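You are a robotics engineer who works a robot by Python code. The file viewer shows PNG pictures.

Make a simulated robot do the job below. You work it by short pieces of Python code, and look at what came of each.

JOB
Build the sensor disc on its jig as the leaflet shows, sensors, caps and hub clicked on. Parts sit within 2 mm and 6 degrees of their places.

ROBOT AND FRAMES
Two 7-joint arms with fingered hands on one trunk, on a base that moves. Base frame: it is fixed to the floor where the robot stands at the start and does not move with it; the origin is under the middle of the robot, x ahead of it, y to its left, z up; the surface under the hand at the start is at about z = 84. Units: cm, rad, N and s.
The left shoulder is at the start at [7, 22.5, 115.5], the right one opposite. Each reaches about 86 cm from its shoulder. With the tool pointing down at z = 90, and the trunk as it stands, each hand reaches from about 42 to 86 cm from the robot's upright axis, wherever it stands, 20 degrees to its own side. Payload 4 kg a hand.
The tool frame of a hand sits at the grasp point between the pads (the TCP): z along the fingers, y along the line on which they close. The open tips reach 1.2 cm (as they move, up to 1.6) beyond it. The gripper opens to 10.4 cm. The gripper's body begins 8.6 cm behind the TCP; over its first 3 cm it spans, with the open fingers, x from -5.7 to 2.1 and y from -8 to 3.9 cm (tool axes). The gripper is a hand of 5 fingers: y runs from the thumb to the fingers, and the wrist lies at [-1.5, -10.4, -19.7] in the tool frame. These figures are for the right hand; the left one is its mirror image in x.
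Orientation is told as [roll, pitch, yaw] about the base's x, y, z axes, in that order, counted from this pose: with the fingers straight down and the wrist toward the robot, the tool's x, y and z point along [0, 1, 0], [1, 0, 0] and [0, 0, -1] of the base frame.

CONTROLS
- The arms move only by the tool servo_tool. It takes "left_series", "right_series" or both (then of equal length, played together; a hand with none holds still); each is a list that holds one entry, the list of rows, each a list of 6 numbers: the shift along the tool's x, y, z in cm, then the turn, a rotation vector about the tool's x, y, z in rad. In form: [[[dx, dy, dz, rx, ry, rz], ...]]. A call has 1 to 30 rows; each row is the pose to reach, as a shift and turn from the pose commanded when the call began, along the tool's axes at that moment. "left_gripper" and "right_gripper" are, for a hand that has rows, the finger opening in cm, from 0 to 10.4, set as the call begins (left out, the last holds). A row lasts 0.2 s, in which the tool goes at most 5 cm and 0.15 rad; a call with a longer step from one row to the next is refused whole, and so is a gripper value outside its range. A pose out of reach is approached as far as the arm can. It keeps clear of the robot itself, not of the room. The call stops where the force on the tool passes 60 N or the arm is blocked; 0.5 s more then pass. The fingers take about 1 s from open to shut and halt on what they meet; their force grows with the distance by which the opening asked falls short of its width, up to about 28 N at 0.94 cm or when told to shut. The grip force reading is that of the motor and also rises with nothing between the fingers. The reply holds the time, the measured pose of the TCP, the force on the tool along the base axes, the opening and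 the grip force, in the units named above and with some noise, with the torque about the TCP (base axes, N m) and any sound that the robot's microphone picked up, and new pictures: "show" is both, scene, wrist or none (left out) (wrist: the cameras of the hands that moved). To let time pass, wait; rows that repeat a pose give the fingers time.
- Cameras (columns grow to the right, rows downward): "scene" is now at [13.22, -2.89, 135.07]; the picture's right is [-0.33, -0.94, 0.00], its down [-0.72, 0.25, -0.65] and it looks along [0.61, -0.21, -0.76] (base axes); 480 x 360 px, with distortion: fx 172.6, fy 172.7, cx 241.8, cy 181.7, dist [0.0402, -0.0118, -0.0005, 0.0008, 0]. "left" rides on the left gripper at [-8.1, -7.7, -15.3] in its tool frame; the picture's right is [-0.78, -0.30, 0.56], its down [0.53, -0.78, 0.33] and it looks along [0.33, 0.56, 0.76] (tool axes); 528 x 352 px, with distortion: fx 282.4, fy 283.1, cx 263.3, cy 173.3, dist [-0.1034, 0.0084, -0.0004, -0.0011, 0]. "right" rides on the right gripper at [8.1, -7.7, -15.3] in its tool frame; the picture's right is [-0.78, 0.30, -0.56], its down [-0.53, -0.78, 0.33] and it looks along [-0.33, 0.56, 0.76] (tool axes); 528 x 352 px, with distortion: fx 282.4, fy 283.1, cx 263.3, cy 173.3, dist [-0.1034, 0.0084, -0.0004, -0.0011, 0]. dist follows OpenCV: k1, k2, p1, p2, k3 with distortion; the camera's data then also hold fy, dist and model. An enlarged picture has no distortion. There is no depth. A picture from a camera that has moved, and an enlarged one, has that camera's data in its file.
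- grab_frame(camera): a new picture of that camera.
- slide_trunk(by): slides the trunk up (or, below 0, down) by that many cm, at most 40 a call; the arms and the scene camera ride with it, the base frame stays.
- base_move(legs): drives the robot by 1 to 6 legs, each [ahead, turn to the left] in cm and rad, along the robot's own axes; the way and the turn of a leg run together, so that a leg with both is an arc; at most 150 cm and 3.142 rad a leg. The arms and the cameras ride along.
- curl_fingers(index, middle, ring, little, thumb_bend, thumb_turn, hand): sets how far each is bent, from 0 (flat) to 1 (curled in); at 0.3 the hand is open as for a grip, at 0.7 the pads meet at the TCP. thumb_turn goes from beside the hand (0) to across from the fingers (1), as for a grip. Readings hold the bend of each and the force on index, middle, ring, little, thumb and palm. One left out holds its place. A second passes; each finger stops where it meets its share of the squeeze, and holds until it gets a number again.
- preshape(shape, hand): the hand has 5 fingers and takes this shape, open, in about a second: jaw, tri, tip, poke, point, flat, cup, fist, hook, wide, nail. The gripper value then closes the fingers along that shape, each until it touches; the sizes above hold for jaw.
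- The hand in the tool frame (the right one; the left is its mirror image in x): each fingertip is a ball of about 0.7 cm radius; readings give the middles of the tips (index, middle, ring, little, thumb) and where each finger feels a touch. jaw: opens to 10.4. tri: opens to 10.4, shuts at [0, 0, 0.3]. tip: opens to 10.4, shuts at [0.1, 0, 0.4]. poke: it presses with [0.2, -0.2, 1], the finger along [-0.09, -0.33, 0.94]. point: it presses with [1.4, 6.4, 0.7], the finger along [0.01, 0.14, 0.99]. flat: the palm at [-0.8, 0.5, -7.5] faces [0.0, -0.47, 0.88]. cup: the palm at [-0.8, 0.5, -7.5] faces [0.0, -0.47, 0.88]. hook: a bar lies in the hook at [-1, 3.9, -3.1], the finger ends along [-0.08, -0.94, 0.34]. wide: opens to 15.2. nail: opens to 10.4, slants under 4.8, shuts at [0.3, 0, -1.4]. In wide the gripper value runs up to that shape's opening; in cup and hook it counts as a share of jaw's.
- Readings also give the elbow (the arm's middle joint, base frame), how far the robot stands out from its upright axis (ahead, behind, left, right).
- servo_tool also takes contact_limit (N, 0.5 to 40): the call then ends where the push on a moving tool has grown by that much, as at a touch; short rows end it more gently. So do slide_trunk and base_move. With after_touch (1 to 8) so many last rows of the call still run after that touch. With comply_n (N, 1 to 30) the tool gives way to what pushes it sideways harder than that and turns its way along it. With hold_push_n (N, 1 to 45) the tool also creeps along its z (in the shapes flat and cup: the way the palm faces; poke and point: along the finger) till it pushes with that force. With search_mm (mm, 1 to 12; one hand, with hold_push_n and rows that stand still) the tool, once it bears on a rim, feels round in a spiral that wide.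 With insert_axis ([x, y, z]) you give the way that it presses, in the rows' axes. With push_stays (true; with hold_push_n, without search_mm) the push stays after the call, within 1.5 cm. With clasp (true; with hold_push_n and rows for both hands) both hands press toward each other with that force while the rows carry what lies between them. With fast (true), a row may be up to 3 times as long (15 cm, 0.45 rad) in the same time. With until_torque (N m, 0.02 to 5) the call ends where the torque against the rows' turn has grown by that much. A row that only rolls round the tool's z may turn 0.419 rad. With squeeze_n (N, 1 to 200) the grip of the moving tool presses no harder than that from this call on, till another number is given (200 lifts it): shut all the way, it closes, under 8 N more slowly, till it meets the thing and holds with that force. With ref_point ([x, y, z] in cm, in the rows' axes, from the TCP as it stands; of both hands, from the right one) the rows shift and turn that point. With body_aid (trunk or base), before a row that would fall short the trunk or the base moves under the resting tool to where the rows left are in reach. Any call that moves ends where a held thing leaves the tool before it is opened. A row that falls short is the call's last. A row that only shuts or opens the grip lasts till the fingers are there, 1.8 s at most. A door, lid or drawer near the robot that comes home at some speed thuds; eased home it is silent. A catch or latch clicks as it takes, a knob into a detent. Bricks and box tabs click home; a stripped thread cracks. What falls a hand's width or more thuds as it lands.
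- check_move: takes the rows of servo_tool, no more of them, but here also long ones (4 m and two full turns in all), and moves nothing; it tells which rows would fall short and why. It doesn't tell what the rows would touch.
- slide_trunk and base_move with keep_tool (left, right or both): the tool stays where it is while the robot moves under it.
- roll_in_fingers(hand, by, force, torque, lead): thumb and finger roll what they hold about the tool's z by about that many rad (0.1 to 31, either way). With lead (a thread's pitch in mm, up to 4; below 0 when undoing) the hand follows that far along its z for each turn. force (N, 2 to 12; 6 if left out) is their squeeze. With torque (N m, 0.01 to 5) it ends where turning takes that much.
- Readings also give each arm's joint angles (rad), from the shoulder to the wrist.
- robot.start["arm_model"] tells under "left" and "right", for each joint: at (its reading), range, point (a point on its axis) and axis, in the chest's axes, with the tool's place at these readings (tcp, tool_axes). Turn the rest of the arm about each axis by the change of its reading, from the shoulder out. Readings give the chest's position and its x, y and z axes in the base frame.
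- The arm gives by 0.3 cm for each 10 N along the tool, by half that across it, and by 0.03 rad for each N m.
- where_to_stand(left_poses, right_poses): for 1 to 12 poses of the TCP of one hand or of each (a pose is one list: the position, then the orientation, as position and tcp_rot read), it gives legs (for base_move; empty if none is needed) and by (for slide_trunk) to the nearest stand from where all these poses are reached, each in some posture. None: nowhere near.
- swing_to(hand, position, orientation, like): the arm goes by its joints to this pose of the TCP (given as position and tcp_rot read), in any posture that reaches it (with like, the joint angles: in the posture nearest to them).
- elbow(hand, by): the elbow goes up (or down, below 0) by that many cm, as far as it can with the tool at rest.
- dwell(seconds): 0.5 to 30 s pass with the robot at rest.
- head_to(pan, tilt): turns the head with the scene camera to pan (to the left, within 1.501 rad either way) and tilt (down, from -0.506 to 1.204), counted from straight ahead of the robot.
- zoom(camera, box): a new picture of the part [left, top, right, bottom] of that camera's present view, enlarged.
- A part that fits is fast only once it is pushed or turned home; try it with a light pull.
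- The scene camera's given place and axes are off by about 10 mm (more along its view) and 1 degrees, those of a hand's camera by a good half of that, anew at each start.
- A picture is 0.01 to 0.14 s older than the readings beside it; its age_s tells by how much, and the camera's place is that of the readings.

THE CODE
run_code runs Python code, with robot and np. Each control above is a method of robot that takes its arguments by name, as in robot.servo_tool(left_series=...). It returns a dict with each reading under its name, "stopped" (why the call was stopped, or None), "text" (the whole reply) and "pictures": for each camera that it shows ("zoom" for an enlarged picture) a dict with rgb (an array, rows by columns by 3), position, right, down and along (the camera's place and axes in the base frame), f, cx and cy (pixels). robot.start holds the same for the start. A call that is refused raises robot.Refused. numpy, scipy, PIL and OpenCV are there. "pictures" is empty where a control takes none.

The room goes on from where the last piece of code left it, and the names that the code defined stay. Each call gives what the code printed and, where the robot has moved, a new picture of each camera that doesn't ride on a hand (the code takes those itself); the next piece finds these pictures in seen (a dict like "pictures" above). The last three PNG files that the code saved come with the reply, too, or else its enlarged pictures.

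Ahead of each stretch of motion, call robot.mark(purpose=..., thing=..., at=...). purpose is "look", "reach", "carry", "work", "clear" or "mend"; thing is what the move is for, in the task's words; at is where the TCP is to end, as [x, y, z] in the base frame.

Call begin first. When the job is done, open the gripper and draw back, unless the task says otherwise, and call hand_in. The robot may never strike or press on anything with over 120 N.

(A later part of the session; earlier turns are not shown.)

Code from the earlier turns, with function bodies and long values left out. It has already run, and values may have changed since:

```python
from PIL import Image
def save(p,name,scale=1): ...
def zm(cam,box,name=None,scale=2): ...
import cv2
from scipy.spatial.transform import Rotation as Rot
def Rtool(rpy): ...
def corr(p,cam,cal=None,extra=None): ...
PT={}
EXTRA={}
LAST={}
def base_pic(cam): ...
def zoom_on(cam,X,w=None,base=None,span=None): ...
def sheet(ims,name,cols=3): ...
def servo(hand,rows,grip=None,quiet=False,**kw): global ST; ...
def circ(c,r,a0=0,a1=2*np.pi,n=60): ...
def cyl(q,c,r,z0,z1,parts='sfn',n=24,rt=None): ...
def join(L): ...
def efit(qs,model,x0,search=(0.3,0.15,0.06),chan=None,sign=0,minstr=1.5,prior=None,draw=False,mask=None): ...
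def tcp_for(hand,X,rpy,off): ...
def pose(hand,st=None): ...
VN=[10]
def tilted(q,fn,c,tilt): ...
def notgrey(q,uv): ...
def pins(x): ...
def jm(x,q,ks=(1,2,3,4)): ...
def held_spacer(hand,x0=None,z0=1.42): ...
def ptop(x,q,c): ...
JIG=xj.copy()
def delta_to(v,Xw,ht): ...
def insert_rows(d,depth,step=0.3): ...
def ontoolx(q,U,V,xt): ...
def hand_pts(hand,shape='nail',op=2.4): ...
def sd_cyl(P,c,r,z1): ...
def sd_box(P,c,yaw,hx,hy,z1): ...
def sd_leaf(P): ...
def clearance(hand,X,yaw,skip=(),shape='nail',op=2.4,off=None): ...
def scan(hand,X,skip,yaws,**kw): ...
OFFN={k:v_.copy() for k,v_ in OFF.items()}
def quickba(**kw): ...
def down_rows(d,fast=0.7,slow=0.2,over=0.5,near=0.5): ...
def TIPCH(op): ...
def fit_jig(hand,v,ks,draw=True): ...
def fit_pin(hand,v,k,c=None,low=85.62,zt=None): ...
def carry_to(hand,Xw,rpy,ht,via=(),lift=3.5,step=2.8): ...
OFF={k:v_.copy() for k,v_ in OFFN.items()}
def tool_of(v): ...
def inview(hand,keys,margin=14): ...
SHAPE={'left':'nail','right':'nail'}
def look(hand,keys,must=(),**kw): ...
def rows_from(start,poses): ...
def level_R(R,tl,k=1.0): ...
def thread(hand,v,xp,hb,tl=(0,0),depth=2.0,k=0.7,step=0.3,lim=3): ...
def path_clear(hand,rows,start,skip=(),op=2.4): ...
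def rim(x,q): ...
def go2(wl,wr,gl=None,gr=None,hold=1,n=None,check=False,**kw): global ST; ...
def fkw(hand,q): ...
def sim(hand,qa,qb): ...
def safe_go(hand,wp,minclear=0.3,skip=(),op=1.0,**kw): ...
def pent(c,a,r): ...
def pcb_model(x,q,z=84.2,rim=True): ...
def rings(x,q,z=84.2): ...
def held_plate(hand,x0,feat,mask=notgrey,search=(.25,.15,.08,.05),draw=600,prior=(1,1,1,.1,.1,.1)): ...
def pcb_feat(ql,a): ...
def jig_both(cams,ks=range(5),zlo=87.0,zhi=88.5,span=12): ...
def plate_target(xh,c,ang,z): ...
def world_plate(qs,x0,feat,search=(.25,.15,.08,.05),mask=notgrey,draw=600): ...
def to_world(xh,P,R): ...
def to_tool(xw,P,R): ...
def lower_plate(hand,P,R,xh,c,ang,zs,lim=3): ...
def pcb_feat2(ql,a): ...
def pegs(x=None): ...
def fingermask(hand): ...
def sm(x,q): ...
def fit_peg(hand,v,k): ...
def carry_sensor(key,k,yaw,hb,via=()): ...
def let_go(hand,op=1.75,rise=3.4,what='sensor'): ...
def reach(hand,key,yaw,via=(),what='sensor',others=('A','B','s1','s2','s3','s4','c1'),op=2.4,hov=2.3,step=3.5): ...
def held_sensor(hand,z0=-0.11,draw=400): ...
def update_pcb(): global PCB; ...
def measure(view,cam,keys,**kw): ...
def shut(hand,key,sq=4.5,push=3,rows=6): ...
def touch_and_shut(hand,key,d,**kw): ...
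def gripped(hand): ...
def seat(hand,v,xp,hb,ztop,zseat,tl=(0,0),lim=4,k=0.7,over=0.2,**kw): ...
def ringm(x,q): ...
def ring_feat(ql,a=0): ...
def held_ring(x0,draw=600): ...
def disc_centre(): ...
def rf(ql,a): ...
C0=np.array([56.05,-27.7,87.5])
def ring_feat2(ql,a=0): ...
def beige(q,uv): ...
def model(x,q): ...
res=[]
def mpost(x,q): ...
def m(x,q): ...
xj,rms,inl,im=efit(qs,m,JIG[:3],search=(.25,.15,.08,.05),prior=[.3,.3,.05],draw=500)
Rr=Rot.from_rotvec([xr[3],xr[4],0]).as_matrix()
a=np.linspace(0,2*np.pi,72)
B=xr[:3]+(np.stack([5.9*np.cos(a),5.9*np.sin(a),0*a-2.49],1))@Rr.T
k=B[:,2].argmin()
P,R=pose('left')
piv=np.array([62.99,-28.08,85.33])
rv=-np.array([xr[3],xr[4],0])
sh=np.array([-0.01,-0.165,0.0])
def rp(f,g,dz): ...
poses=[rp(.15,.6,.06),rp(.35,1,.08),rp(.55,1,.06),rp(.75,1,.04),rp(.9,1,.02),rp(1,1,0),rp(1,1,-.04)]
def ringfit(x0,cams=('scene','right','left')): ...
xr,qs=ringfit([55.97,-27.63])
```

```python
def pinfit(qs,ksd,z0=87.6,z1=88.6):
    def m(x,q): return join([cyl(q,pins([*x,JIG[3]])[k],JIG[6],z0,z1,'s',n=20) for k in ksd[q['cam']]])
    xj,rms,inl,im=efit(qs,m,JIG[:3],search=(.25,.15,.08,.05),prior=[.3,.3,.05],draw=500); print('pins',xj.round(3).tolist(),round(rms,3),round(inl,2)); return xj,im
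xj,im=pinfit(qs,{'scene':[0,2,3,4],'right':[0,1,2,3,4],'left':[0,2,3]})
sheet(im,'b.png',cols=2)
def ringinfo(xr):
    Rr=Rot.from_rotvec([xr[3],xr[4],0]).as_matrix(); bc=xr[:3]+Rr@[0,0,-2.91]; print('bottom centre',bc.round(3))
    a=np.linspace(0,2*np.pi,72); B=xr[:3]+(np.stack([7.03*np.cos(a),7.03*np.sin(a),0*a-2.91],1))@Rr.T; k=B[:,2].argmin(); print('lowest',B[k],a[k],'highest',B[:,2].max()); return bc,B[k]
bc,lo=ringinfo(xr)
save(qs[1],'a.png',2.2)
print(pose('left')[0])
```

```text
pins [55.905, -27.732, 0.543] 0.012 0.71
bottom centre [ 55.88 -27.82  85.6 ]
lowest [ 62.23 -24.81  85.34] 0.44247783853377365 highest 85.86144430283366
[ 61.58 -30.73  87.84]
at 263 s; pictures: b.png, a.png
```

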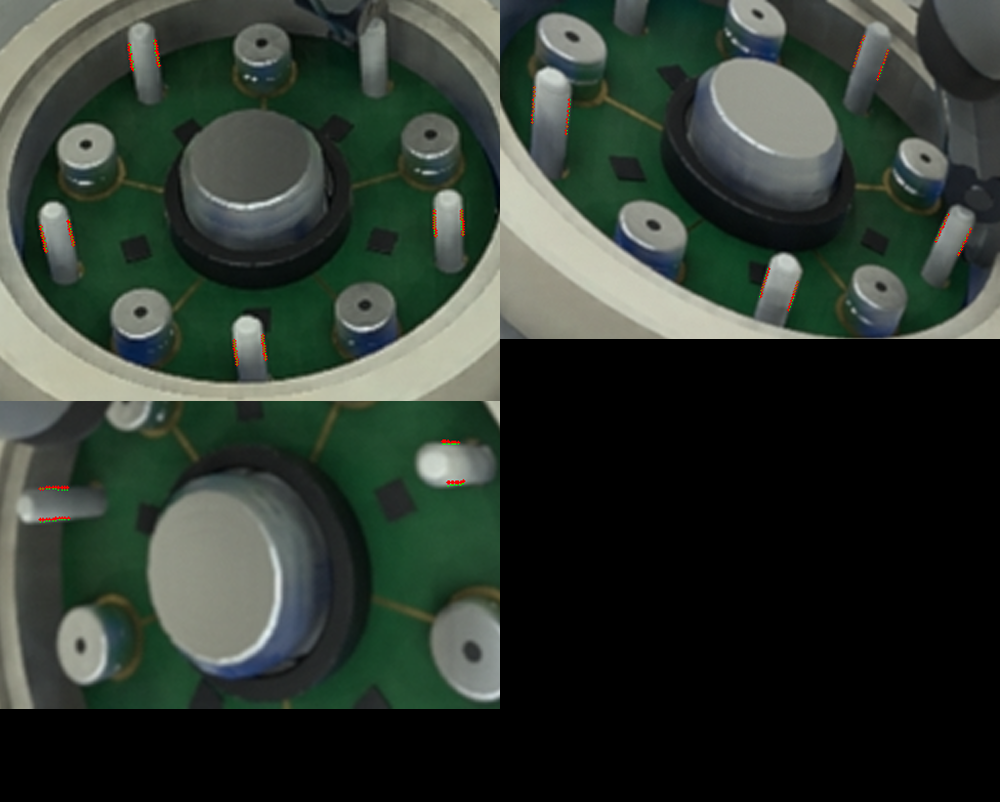

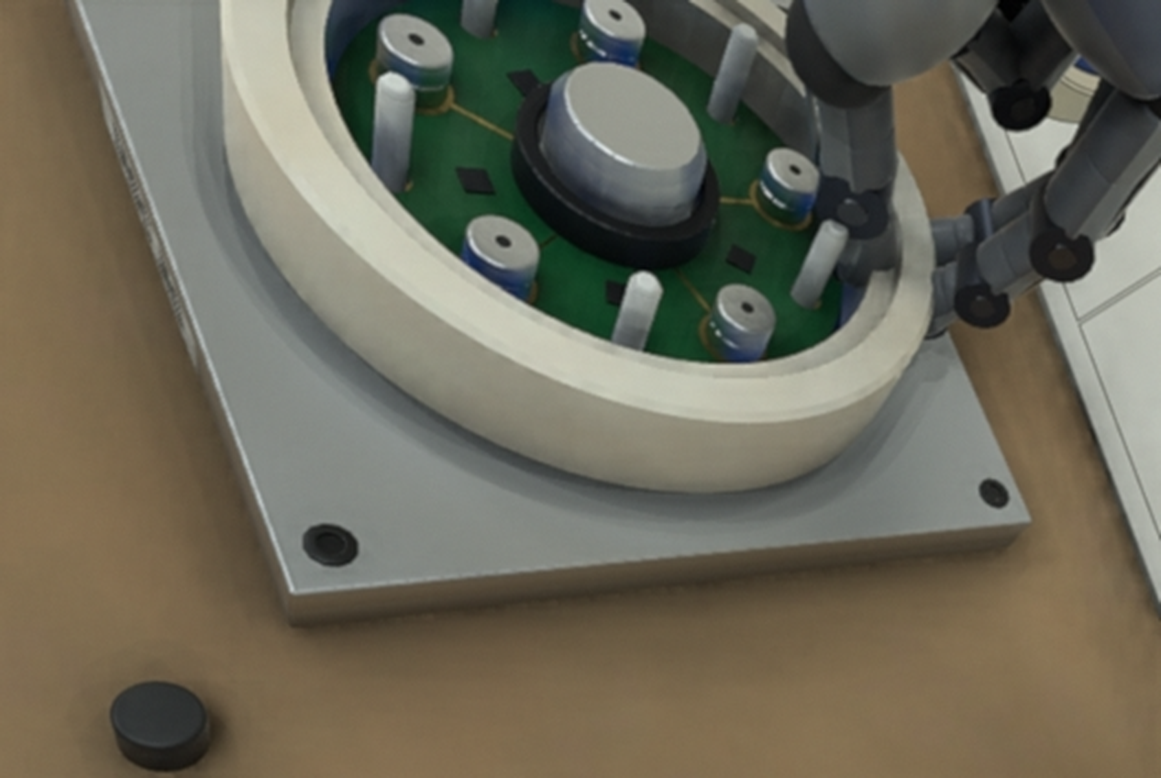

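```python
P,R=pose('left'); robot.mark(purpose='clear',thing='ring',at=list((P+[0,0,4.5]).round(1)))
side=R[:,0]*0.25
poses=[(P,R),(P,R),(P+side*.5+[0,0,.05],R),(P+side+[0,0,.5],R),(P+side+[0,0,1.4],R),(P+side+[0,0,2.8],R),(P+side+[0,0,4.5],R)]
r=servo('left',rows_from((P,R),poses),grip=2.1)
xr,qs=ringfit([55.9,-27.73]); bc,lo=ringinfo(xr)
xj,im=pinfit(qs,{'scene':[0,1,2,3,4],'right':[0,1,2,3,4],'left':[0,2,3]})
```

```text
t 265.2 left [61.63, -30.63, 92.35] [0.024, -0.017, -0.429] F [0.5, 0.1, 0.0] T [-0.04, 0.0, 0.01] open 1.97 grip 0.0 ff [0.0, 0.0, 0.0, 0.0, 0.0, 0.0] stopped None
    left joints allow a turn about the tool's z of: [2.793, -2.443]
ring [55.957, -27.684, 88.368, -0.023, 0.015] 0.014 0.32
bottom centre [ 55.91 -27.75  85.46]
lowest [ 59.87 -21.94  85.27] 0.9734512447743021 highest 85.64987503413225
pins [55.912, -27.747, 0.523] 0.011 0.69
at 265 s; pictures: scene, a.png
```

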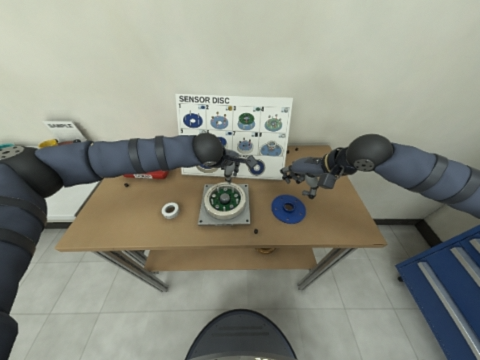

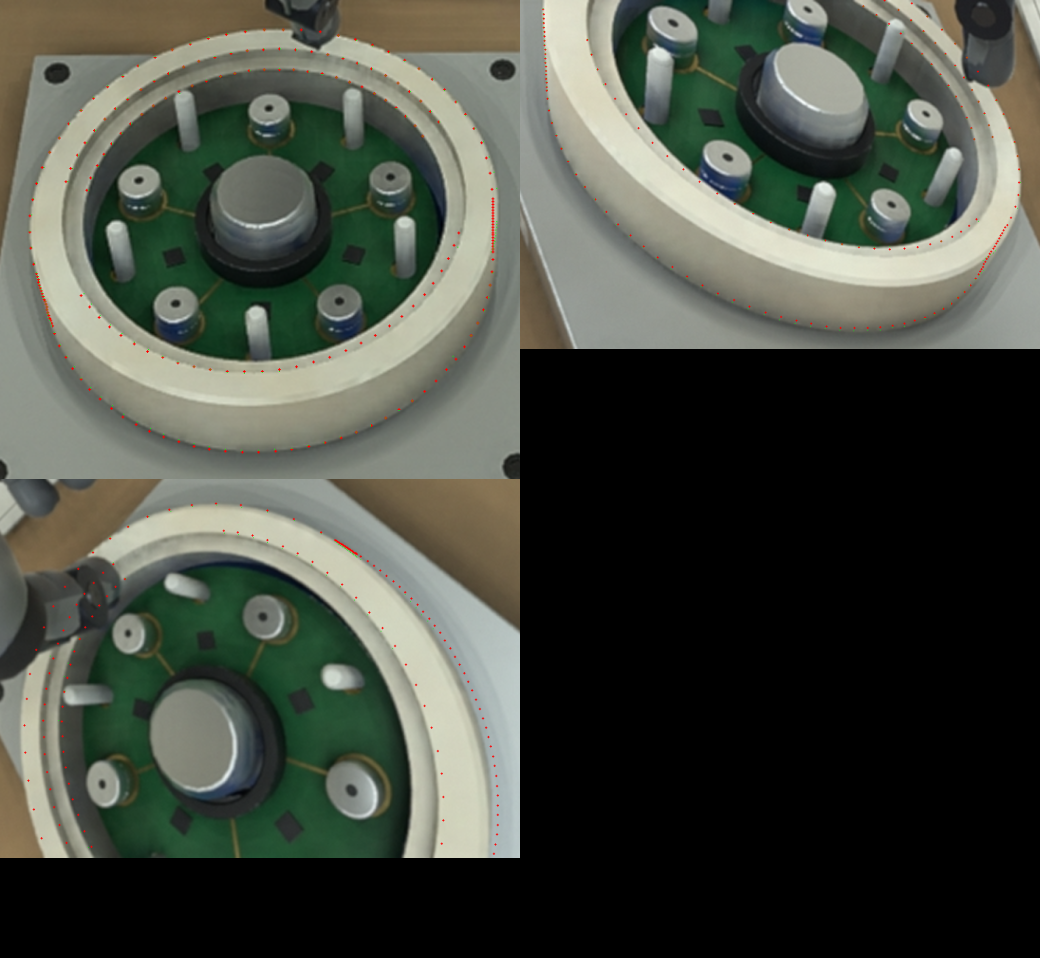

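```python
def views(cams,X,spans):
    L=[]
    for c in cams:
        if c=='scene':
            base_pic(c); VN[0]+=1; w='S%d'%VN[0]; measure(w,c,['A','B','C','D'],quiet=True)
        else: w,_=look(c,['A','B','C','D','c2'],quiet=True)
        L.append((c,w,zoom_on(c,X,span=spans[c])))
    quickba(); return [corr(p,c,extra=EXTRA[w]) for c,w,p in L]
qs=views(['scene','right','left'],C0-[0,0,.7],{'scene':16,'right':14,'left':15})
def model(x,q): return tilted(q,lambda ql:ring_feat2(ql),np.array(x[:3]),x[3:5])
for sub in ([0,1,2],[0,1],[0],[1],[2]):
  for t0 in ([88.25,0,0],[88.4,-.02,.015]):
    x,rms,inl,im=efit([qs[i] for i in sub],model,[55.93,-27.72,*t0],search=(.3,.2,.1,.06),prior=[1,1,1,.2,.2],draw=520,mask=beige); print(sub,x.round(3).tolist(),round(rms,3),round(inl,2))
save(qs[0],'a.png',2.2); save(qs[1],'b.png',2.2); save(qs[2],'c.png',2.2)
```

```text
[0, 1, 2] [56.017, -27.79, 88.251, 0.0, 0.003] 0.012 0.41
[0, 1, 2] [55.955, -27.804, 88.33, 0.002, 0.006] 0.014 0.4
[0, 1] [55.952, -27.799, 88.331, 0.004, 0.006] 0.013 0.49
[0, 1] [55.974, -27.709, 88.392, -0.02, 0.019] 0.013 0.46
[0] [55.955, -27.789, 88.335, 0.001, 0.006] 0.01 0.6
[0] [56.089, -27.758, 88.245, -0.007, 0.016] 0.011 0.58
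[1] [55.986, -27.623, 88.316, -0.028, 0.008] 0.011 0.39
[1] [55.986, -27.623, 88.316, -0.028, 0.008] 0.011 0.39
[2] [56.046, -27.804, 88.218, 0.002, -0.003] 0.009 0.32
[2] [56.044, -27.804, 88.221, 0.002, -0.003] 0.009 0.32
at 265 s; pictures: a.png, b.png, c.png
```

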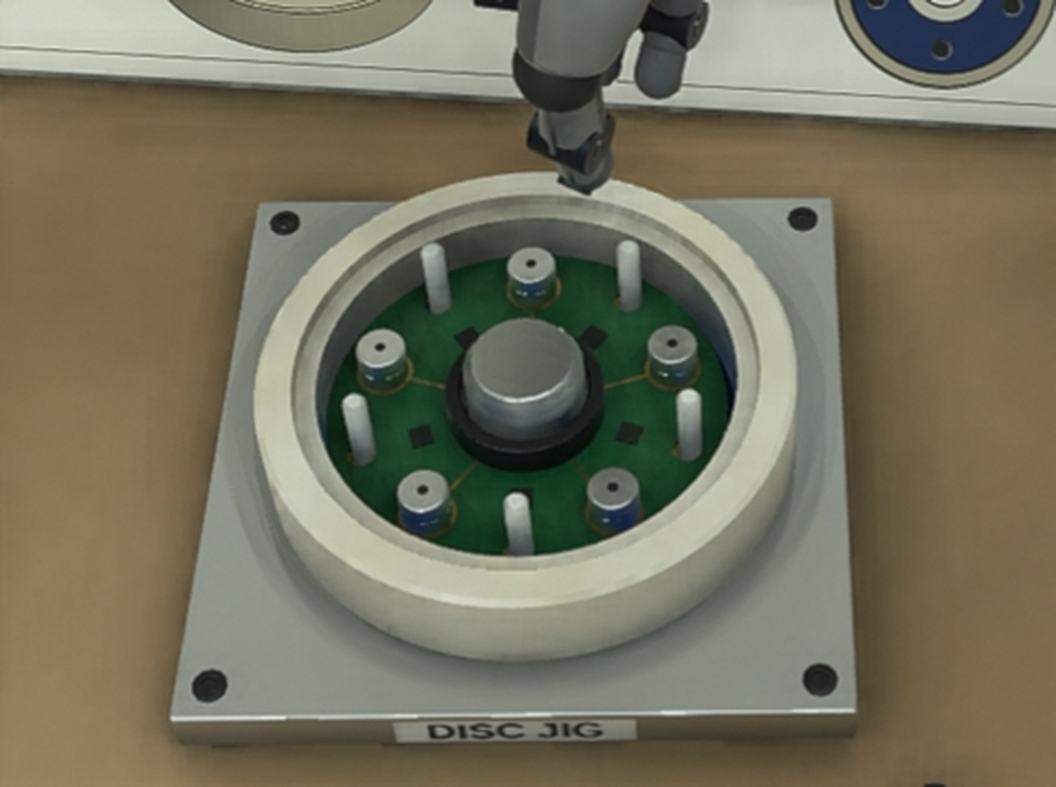

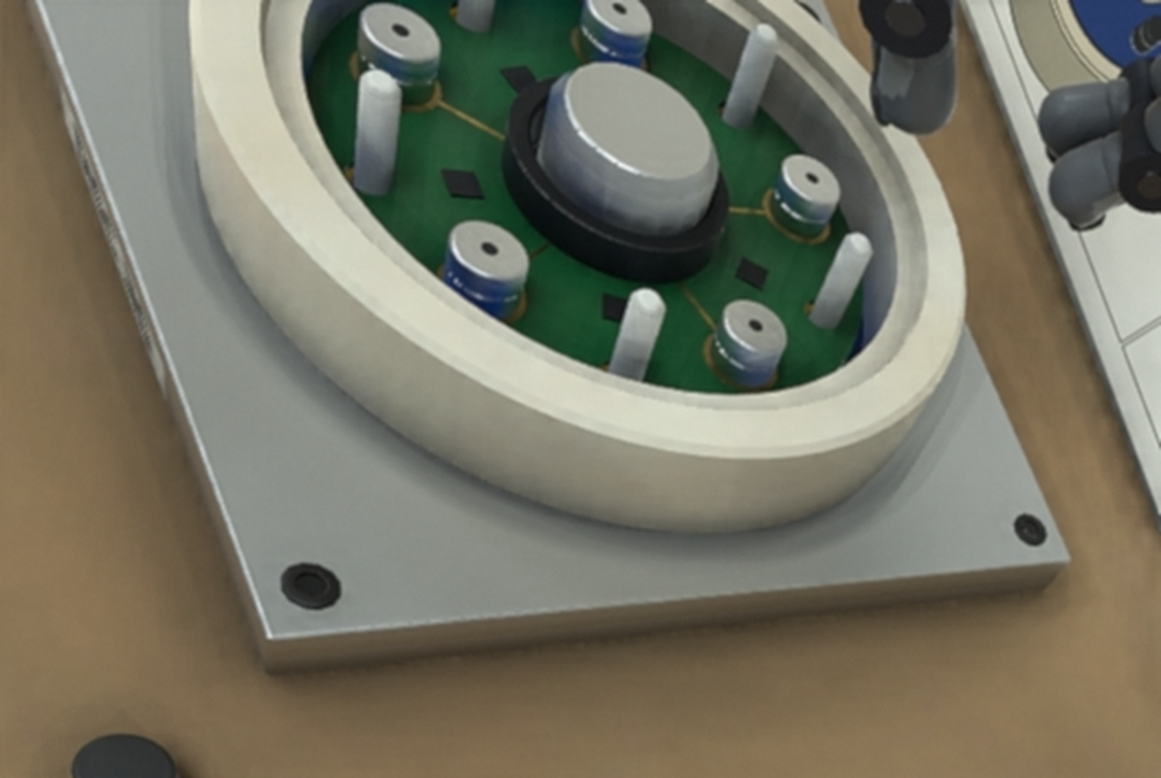

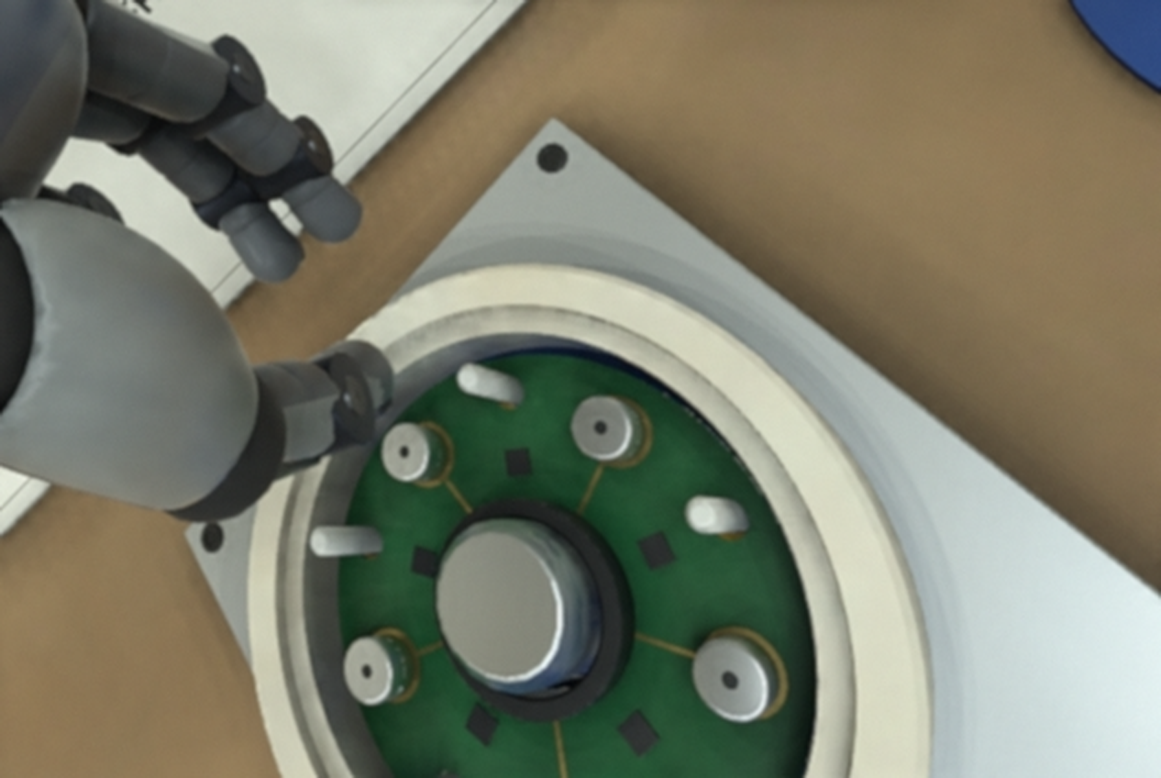

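```python
def rf3(ql,s):
    az=np.arctan2(*(-ql['position'][:2])[::-1])
    L=[cyl(ql,[0,0],s[0],-s[1],-s[2],parts='sn',n=40),cyl(ql,[0,0],s[0],-s[1],-s[2],parts='f',n=40),circ([0,0,0],s[3],n=80),circ([0,0,-s[5]],s[4],az-1.3,az+1.3,30)]
    return join(L)
def model(x,q): return tilted(q,lambda ql:rf3(ql,x[5:]),np.array(x[:3]),x[3:5])
for t0 in ([88.25,0,0],[88.33,0,0],[88.4,-.02,.015]):
    x,rms,inl,im=efit(qs,model,[56.0,-27.78,*t0,7.03,2.9,.1,6.14,5.54,.31],search=(.2,.12,.08,.05),prior=[1,1,1,.2,.2]+[.1]*6,draw=520,mask=beige); print(x.round(3).tolist(),round(rms,3),round(inl,2))
    if t0[0]==88.25: sheet(im,'a.png',cols=2); XRING=x.copy()
xj,im=pinfit(qs,{'scene':[0,1,2,3,4],'right':[0,1,2,3,4],'left':[0,1,2]})
print({k:PT[k].round(2) for k in PT})
```

```text
[56.001, -27.787, 88.27, 0.0, 0.002, 7.096, 2.625, 0.118, 6.142, 5.55, 0.341] 0.011 0.6
[56.001, -27.787, 88.27, 0.0, 0.002, 7.096, 2.625, 0.118, 6.142, 5.55, 0.341] 0.011 0.6
[56.001, -27.787, 88.27, 0.0, 0.002, 7.096, 2.626, 0.117, 6.142, 5.55, 0.341] 0.011 0.6
pins [55.93, -27.76, 0.522] 0.014 0.81
{'A': array([ 64.42, -21.01,  85.42]), 'B': array([ 62.68, -36.12,  85.42]), 'C': array([ 47.57, -34.39,  85.42]), 'D': array([ 49.3 , -19.27,  85.42]), 'P1': array([ 60.  , -25.45,  88.88]), 'P2': array([ 59.28, -30.75,  89.03]), 'P3': array([ 54.1 , -31.75,  89.01]), 'P4': array([ 51.57, -27.19,  88.96]), 'P5': array([ 55.14, -23.29,  88.94]), 'c2': array([ 44.02, -36.71,  85.  ]), 'c3': array([ 67.83, -57.92,  85.02]), 'c4': array([ 83.36, -63.84,  85.01]), 'c5': array([ 82.01, -59.06,  85.02]), 'lfL': array([ 73.14, -10.53,  84.41]), 'lfR': array([ 64.84, -51.75,  84.46]), 'pcb': array([ 68.02, -66.56,  85.79]), 'post': array([ 55.98, -27.7 ,  88.76]), 's1': array([75.01, 16.35, 85.12]), 's2': array([63.52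, 17.  , 85.12]), 's3': array([58.71, 17.58, 85.12]), 's4': array([68.13,  2.19, 85.1 ]), 's5': array([ 64.8 , -11.65,  85.08]), 'y1': array([68.16, -5.49, 84.74]), 'y2': array([65.24, -3.01, 84.73]), 'y3': array([62.7 , -6.18, 84.74]), 'y4': array([ 63.67, -15.62,  84.73]), 'y5': array([ 75.4 , -57.9 ,  84.73]), 'y6': array([ 69.15, -15.84,  84.74]), 'y7': array([64.48, -2.8 , 84.72]), 'c1': array([69.6 , 10.  , 85.02])}
at 265 s; pictures: a.png
```

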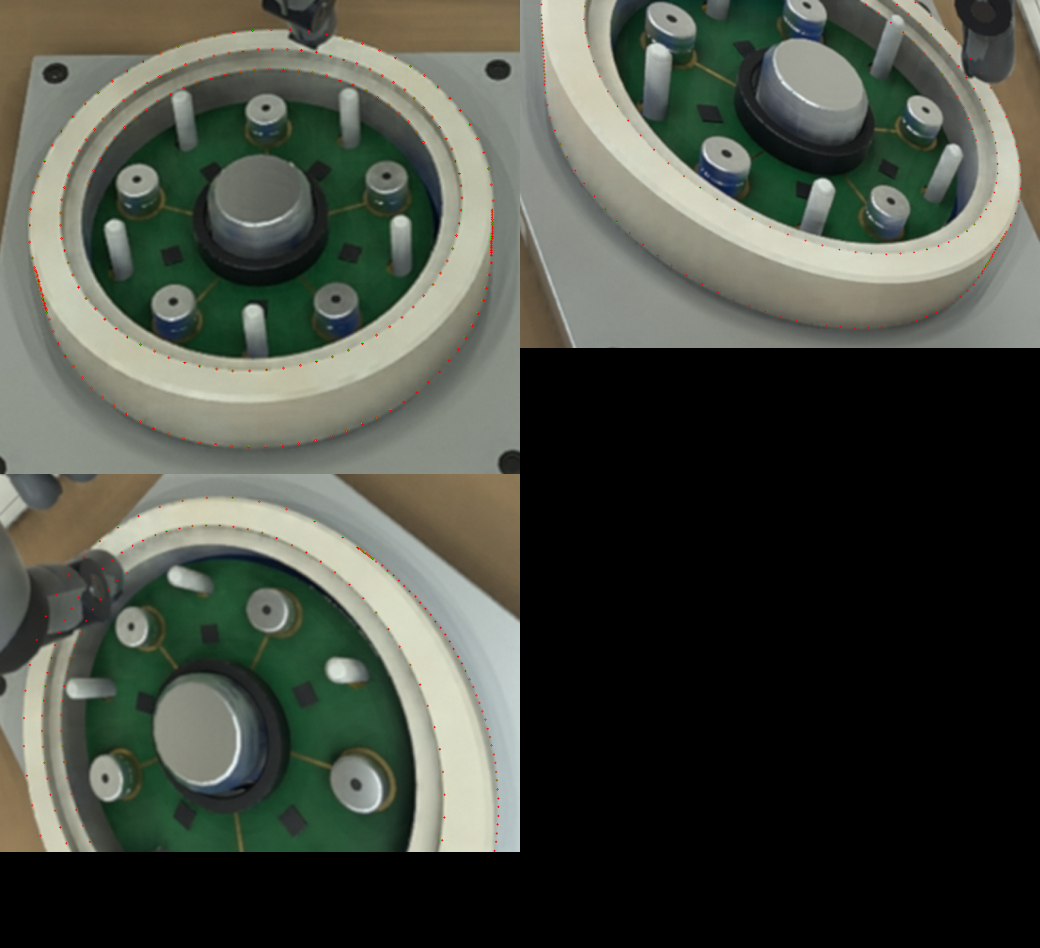

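```python
JIG[0],JIG[1],JIG[2]=xj
base_pic('scene'); base_pic('right')
pc=[zoom_on('scene',[51.2,-49.7,84.4],span=13),zoom_on('right',[51.2,-49.7,84.4],span=15)]
sheet([cv2.resize(p['rgb'],None,fx=1.5,fy=1.5,interpolation=cv2.INTER_CUBIC) for p in pc],'a.png',cols=2)
p=zm('scene',[172,120,296,185]); save(p,'b.png',2.5)
```

```text
at 265 s; pictures: a.png, b.png
```

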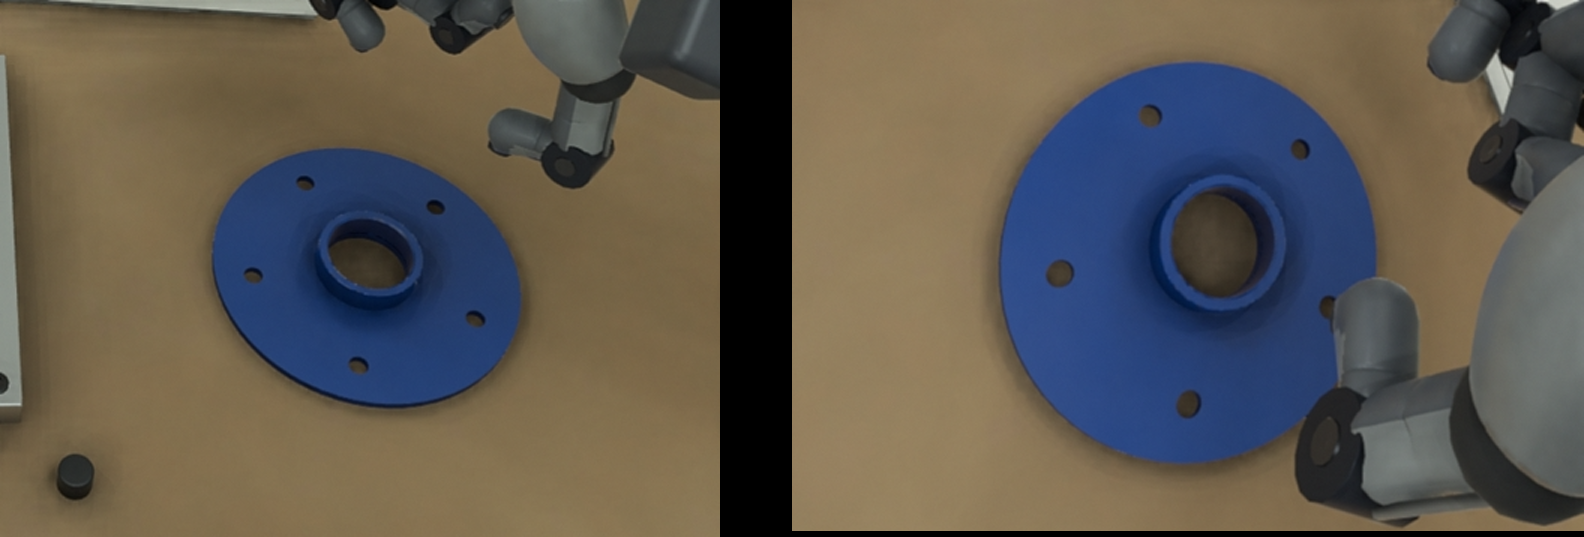

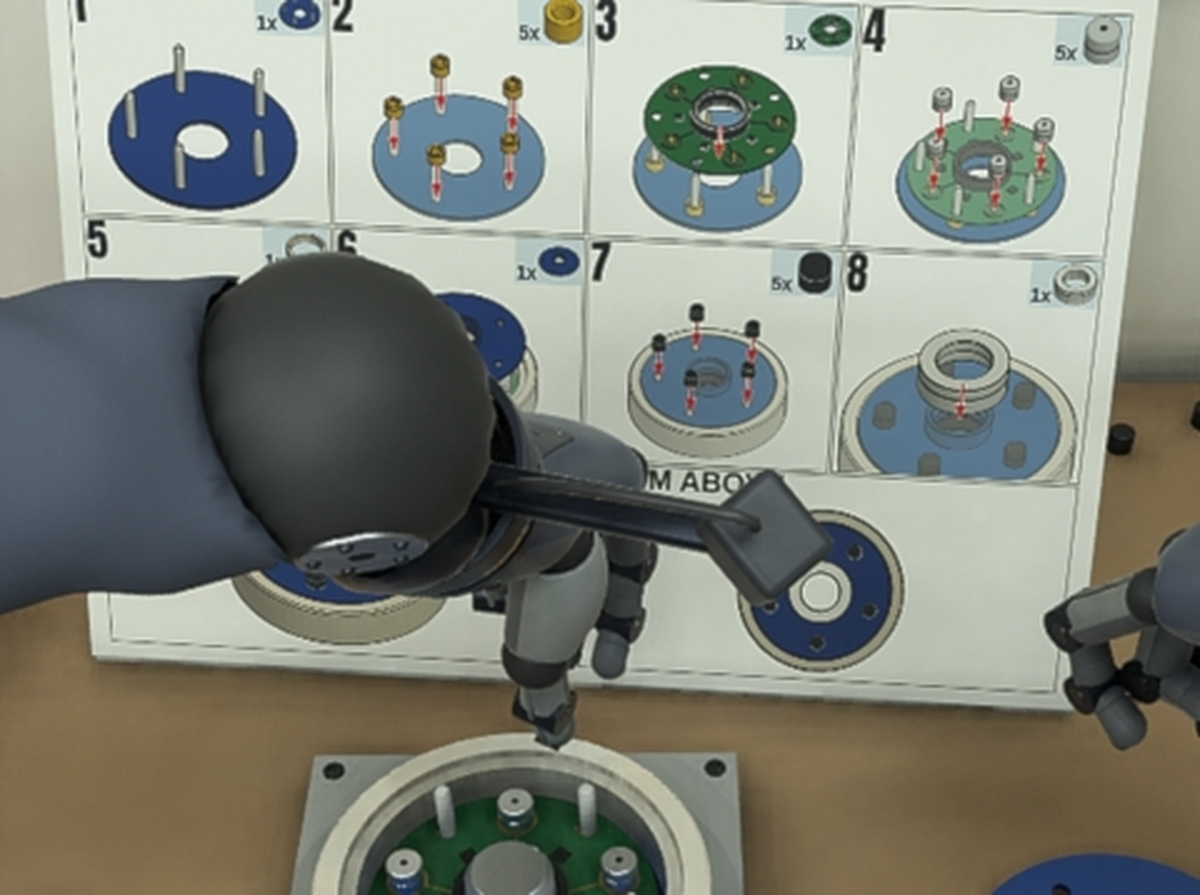

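```python
qc=views(['scene','right'],[51.2,-49.7,84.4],{'scene':10,'right':15})
def cov_shape(ql,a,s):
    # s: R_out, thickness, hole r, collar R, collar r, collar h
    az=np.arctan2(*(-ql['position'][:2])[::-1]); L=[]
    for h in pent([0,0],a,4.5):
        d=h-ql['position'][:2]; ah=np.arctan2(d[1],d[0]); L+=[circ([*h,0],s[2],ah+1.2,ah+2*np.pi-1.2,12),circ([*h,-s[1]],s[2],ah-.6,ah+.6,5)]
    L+=[cyl(ql,[0,0],s[0],-s[1],0,'f',n=60),cyl(ql,[0,0],s[0],-s[1],0,'n',n=40),circ([0,0,s[5]],s[4],n=50),circ([0,0,s[5]],s[3],n=50)]
    return join(L)
def model(x,q): return tilted(q,lambda ql:cov_shape(ql,x[3],x[4:]),np.array(x[:3]),[0,0])
x,rms,inl,im=efit(qc,model,[51.2,-49.7,84.28,0.28,5.97,.28,.36,2.0,1.7,.9],search=(.35,.2,.1,.06),prior=[1,1,.3,.2]+[.1]*6,draw=700,mask=notgrey); print(x.round(3).tolist(),rms,inl)
sheet(im,'a.png',cols=2); XC=x.copy()
```

```text
[51.363, -49.727, 84.454, 0.269, 5.98, -0.005, 0.36, 1.758, 1.754, 0.681] 0.013042655665521407 0.6175438596491228
at 265 s; pictures: a.png
```

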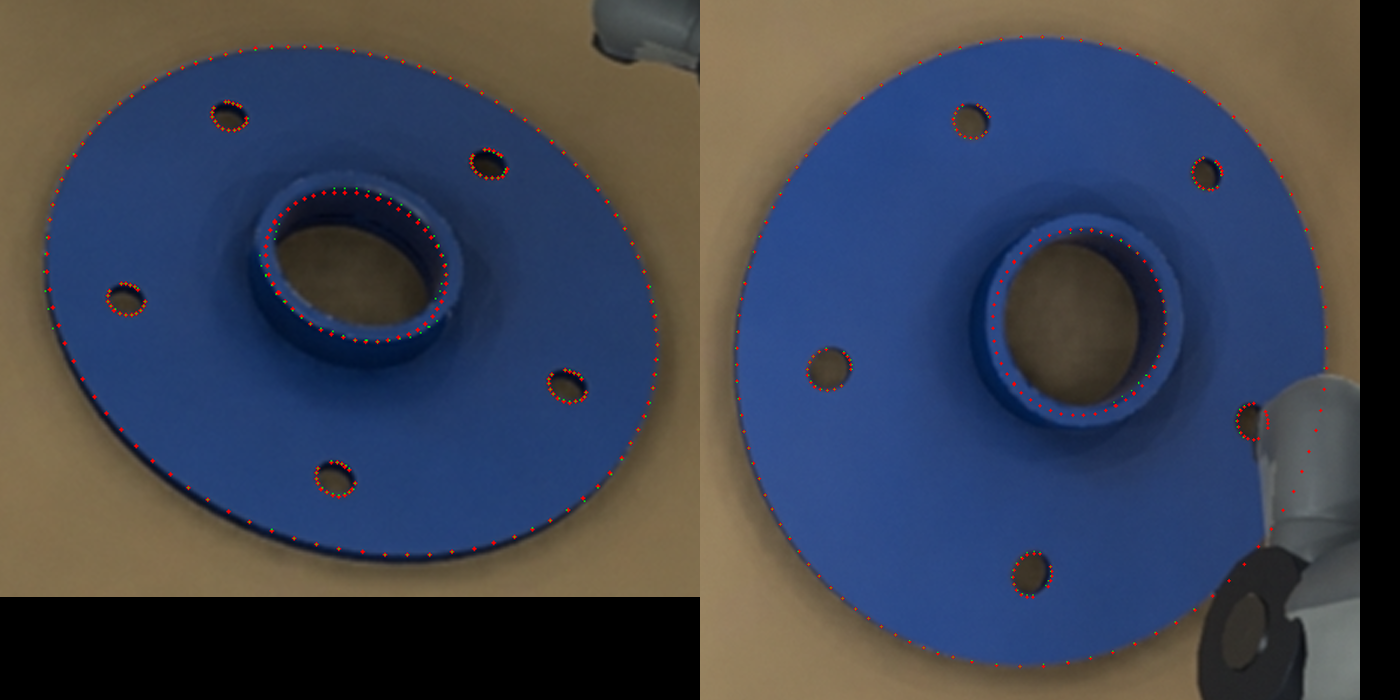

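```python
def bluechan(q):
    q=dict(q); im=q['rgb'].astype(float); v=(im[...,2]-im[...,0])/(im.sum(2)+30)*500+100; q['raw']=q['rgb']; q['rgb']=np.repeat(np.clip(v,0,255).astype(np.uint8)[...,None],3,2); return q
def cov_sil(ql,a,s):
    az=np.arctan2(*(-ql['position'][:2])[::-1]); L=[]
    for h in pent([0,0],a,4.5):
        d=h-ql['position'][:2]; ah=np.arctan2(d[1],d[0]); L+=[circ([*h,0],s[2],ah+1.9,ah+2*np.pi-1.9,10),circ([*h,-s[1]],s[2],ah-.9,ah+.9,8)]
    L+=[cyl(ql,[0,0],s[0],-s[1],0,'f',n=60),cyl(ql,[0,0],s[0],-s[1],0,'n',n=40),circ([0,0,s[4]],s[3],az+2.2,az+2*np.pi-2.2,20),circ([0,0,-s[1]],s[3],az-.9,az+.9,20)]
    return join(L)
def model(x,q): return tilted(q,lambda ql:cov_sil(ql,x[3],x[4:]),np.array(x[:3]),[0,0])
qb=[bluechan(q) for q in qc]
for sub in ([0,1],[1],[0]):
    x,rms,inl,im=efit([qb[i] for i in sub],model,[51.3,-49.72,84.3,0.27,5.98,.25,.36,1.7,.9],search=(.25,.15,.1,.06),prior=[1,1,.3 if len(sub)>1 else .01,.2]+[.1]*5,draw=700); print(x.round(3).tolist(),rms,inl)
    if len(sub)>1: sheet(im,'a.png',cols=2); XC=x.copy()
```

```text
[51.367, -49.723, 84.456, 0.269, 5.968, 0.274, 0.344, 1.619, 1.002] 0.01259772593183761 0.908695652173913
[51.41, -49.727, 84.299, 0.268, 5.994, 0.217, 0.346, 1.616, 1.01] 0.00846539420181035 0.9217391304347826
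[51.45, -49.786, 84.301, 0.27, 6.002, 0.234, 0.333, 1.61, 1.001] 0.008854191929520824 0.9739130434782609
at 265 s; pictures: a.png
```

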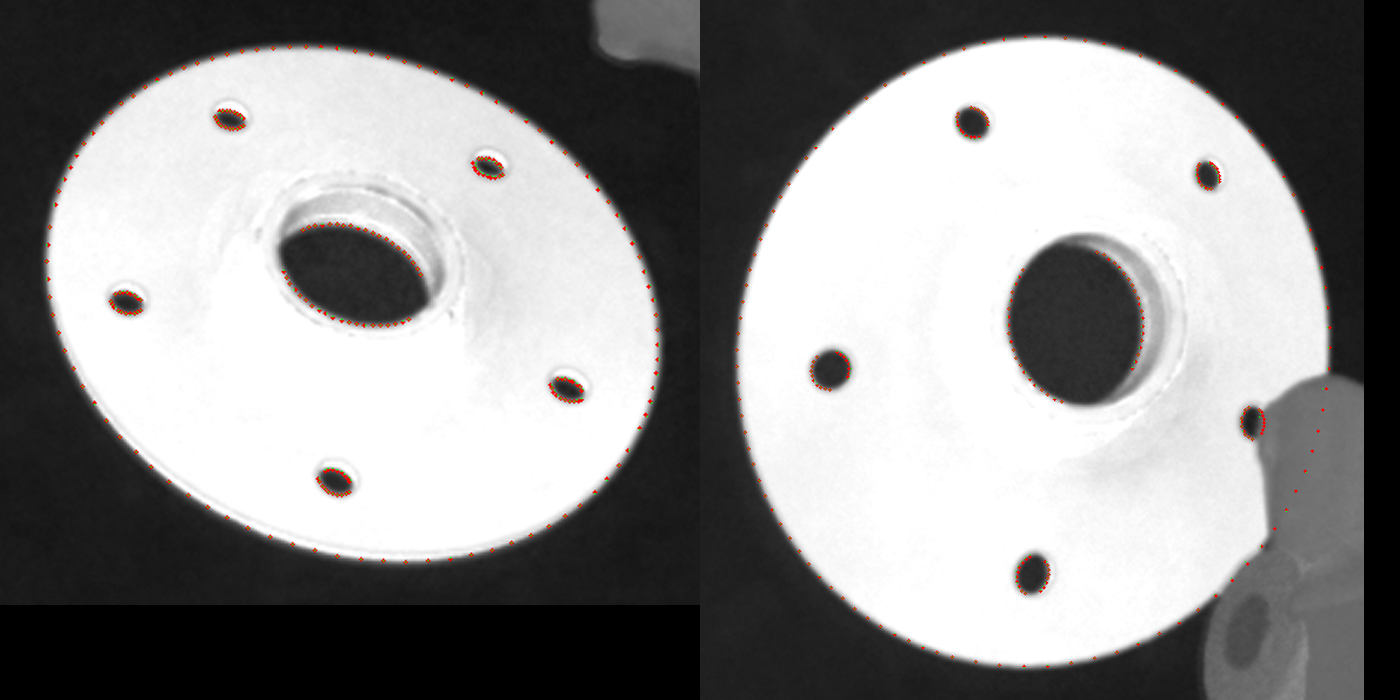

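```python
SHAPE['left']='nail'; OFF['left']=OFFN['left'].copy()
yaws=np.arange(-1.2,1.61,0.2)
for h,k in (('left','c1'),('right','c2'),('right','c3'),('right','c5'),('right','c4')):
    print(k); scan(h,[*PT[k][:2],84.75],[k],yaws)
def reachable(hand,X,yaw,pitch=0):
    p=tcp_for(hand,X,[0,pitch,yaw],OFF[hand]); P,R=pose(hand)
    rows=rows_from((P,R),[(P+[0,0,2],R),(p+[0,0,6],Rtool([0,pitch,yaw])),(p,Rtool([0,pitch,yaw]))])
    t=robot.check_move(**{hand+'_series':[np.round(rows,4).tolist()]})['text']; return 'ok' if t.startswith('every row') else t[:150].replace('\n',' ')
for h,k,ys in (('left','c1',(-.8,-.4,0,.4)),('right','c2',(0,.4,.8,1.2)),('right','c3',(0,.4,.8,1.2)),('right','c5',(-.2,0,.3,.6)),('right','c4',(-.2,0,.3,.6))):
    for y in ys: print(h,k,y,reachable(h,[*PT[k][:2],84.75],y))
for h,k,ys in (('left',0,(-.75,-1.0)),('right',1,(.6,.84)),('right',2,(-.1,-.3)),('right',3,(1.15,1.4)),('right',4,(.2,.5))):
    for y in ys: print(h,'P%d'%(k+1),y,reachable(h,[*pins(JIG)[k],89.0],y),clearance(h,[*pins(JIG)[k],89.05],y,['P%d'%(k+1)]))
```

```text
c1
-1.2:-0.5 tray  -1.0:-0.5 tray  -0.8:-0.7 tray  -0.6:-1.0 tray  -0.4:-1.2 tray  -0.2:-1.2 tray  -0.0:-1.2 tray  0.2:-1.0 tray  0.4:-0.8 tray  0.6:-0.2 tray  0.8:0.5 tray  1.0:1.5 tray  1.2:2.4 tray  1.4:3.3 tray  1.6:2.4 tray
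c2
-1.2:2.4 plate  -1.0:2.6 plate  -0.8:2.2 plate  -0.6:1.9 plate  -0.4:1.5 plate  -0.2:1.1 plate  -0.0:0.3 plate  0.2:-0.4 plate  0.4:-1.0 plate  0.6:-1.2 plate  0.8:-0.9 plate  1.0:-0.3 plate  1.2:0.4 plate  1.4:0.8 plate  1.6:0.9 plate
c3
-1.2:-2.4 leaflet  -1.0:-0.4 leaflet  -0.8:1.5 leaflet  -0.6:3.1 leaflet  -0.4:3.7 leaflet  -0.2:3.8 leaflet  -0.0:3.4 leaflet  0.2:2.5 leaflet  0.4:1.7 leaflet  0.6:0.9 leaflet  0.8:0.4 leaflet  1.0:-0.1 leaflet  1.2:-0.3 leaflet  1.4:-0.3 leaflet  1.6:-0.2 leaflet
c5
-1.2:-11.0 leaflet  -1.0:-11.3 leaflet  -0.8:-10.6 leaflet  -0.6:-9.2 leaflet  -0.4:-7.5 leaflet  -0.2:-5.9 leaflet  -0.0:-4.7 leaflet  0.2:-3.3 leaflet  0.4:-1.2 leaflet  0.6:-1.5 wall  0.8:-1.8 wall  1.0:-1.9 wall  1.2:-2.0 leaflet  1.4:-2.0 leaflet  1.6:-3.7 wall
c4
-1.2:-6.6 leaflet  -1.0:-6.9 leaflet  -0.8:-6.6 leaflet  -0.6:-5.9 leaflet  -0.4:-4.8 leaflet  -0.2:-3.2 leaflet  -0.0:-3.2 wall  0.2:-3.0 wall  0.4:-2.8 wall  0.6:-3.3 wall  0.8:-3.6 wall  1.0:-3.7 wall  1.2:-3.7 wall  1.4:-3.5 wall  1.6:-5.6 wall
left c1 -0.8 ok
left c1 -0.4 ok
left c1 0 ok
left c1 0.4 ok
right c2 0 ok
right c2 0.4 ok
right c2 0.8 ok
right c2 1.2 ok
right c3 0 ok
right c3 0.4 ok
right c3 0.8 ok
right c3 1.2 ok
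right c5 -0.2 ok
right c5 0 right hand would fall short: row 3 (row 3: the arm is stretched; short by 1.0 cm and 0.0 rad; the last pose is in reach with the trunk moved by -5.0 c
right c5 0.3 right hand would fall short: row 2, 3 (row 2: the arm is stretched; short by 1.0 cm and 0.0 rad; no clear posture reaches the last pose from here; it 
right c5 0.6 right hand would fall short: row 2, 3 (row 2: the arm is stretched; short by 3.3 cm and 0.0 rad; no clear posture reaches the last pose from here; it 
right c4 -0.2 right hand would fall short: row 2, 3 (row 2: the arm is stretched; short by 1.1 cm and 0.017 rad; no clear posture reaches the last pose from here; i
right c4 0 right hand would fall short: row 2, 3 (row 2: the arm is stretched; short by 1.8 cm and 0.035 rad; no clear posture reaches the last pose from here; i
right c4 0.3 right hand would fall short: row 2, 3 (row 2: the arm is stretched; short by 3.6 cm and 0.035 rad; no clear posture reaches the last pose from here; i
right c4 0.6 right hand would fall short: row 2, 3 (row 2: the arm is stretched; short by 5.9 cm and 0.0 rad; no clear posture reaches the last pose from here; it 
left P1 -0.75 ok (0.49500000000000166, 'G4')
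left P1 -1.0 ok (0.5839926881182844, 'G4')
right P2 0.6 ok (0.509674990718485, 'G1')
right P2 0.84 ok (0.6018470905096425, 'G0')
right P3 -0.1 ok (0.48508920511165043, 'G1')
right P3 -0.3 ok (0.5337495628434386, 'G1')
right P4 1.15 ok (0.48698445377621424, 'G3')
right P4 1.4 ok (0.5735687220203627, 'G3')
right P5 0.2 right hand would fall short: row 2, 3 (row 2: the arm would meet the other arm; short by 4.6 cm and 0.07 rad; another posture of the arm reaches the l (0.5892574293922865, 'G3')
right P5 0.5 right hand would fall short: row 2, 3 (row 2: the arm would meet the other arm; short by 4.2 cm and 0.017 rad; another posture of the arm reaches the  (0.4934438303892055, 'G3')
at 265 s; pictures: scene
```

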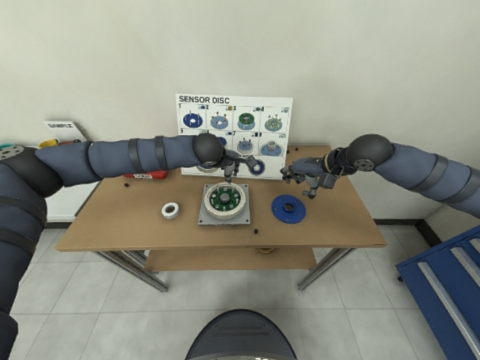

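```python
p=zm('scene',[270,130,350,190]); save(p,'a.png',2.2)
p=zm('scene',[100,135,190,202]); save(p,'b.png',2.2)
base_pic('right'); save(LAST['right'],'c.png',2)
```

```text
'wall':lambda P:(np.array([84.5,-77.5])-P[:,:2])@[.9945,-.105],'pcb':lambda P:sd_cyl(P,[68.3,-66.6],5.3,84.8),'pcbc':lambda P:sd_cyl(P,[68.3,-66.6],2.1,85.3)}

at 265 s; pictures: a.png, b.png, c.png
```

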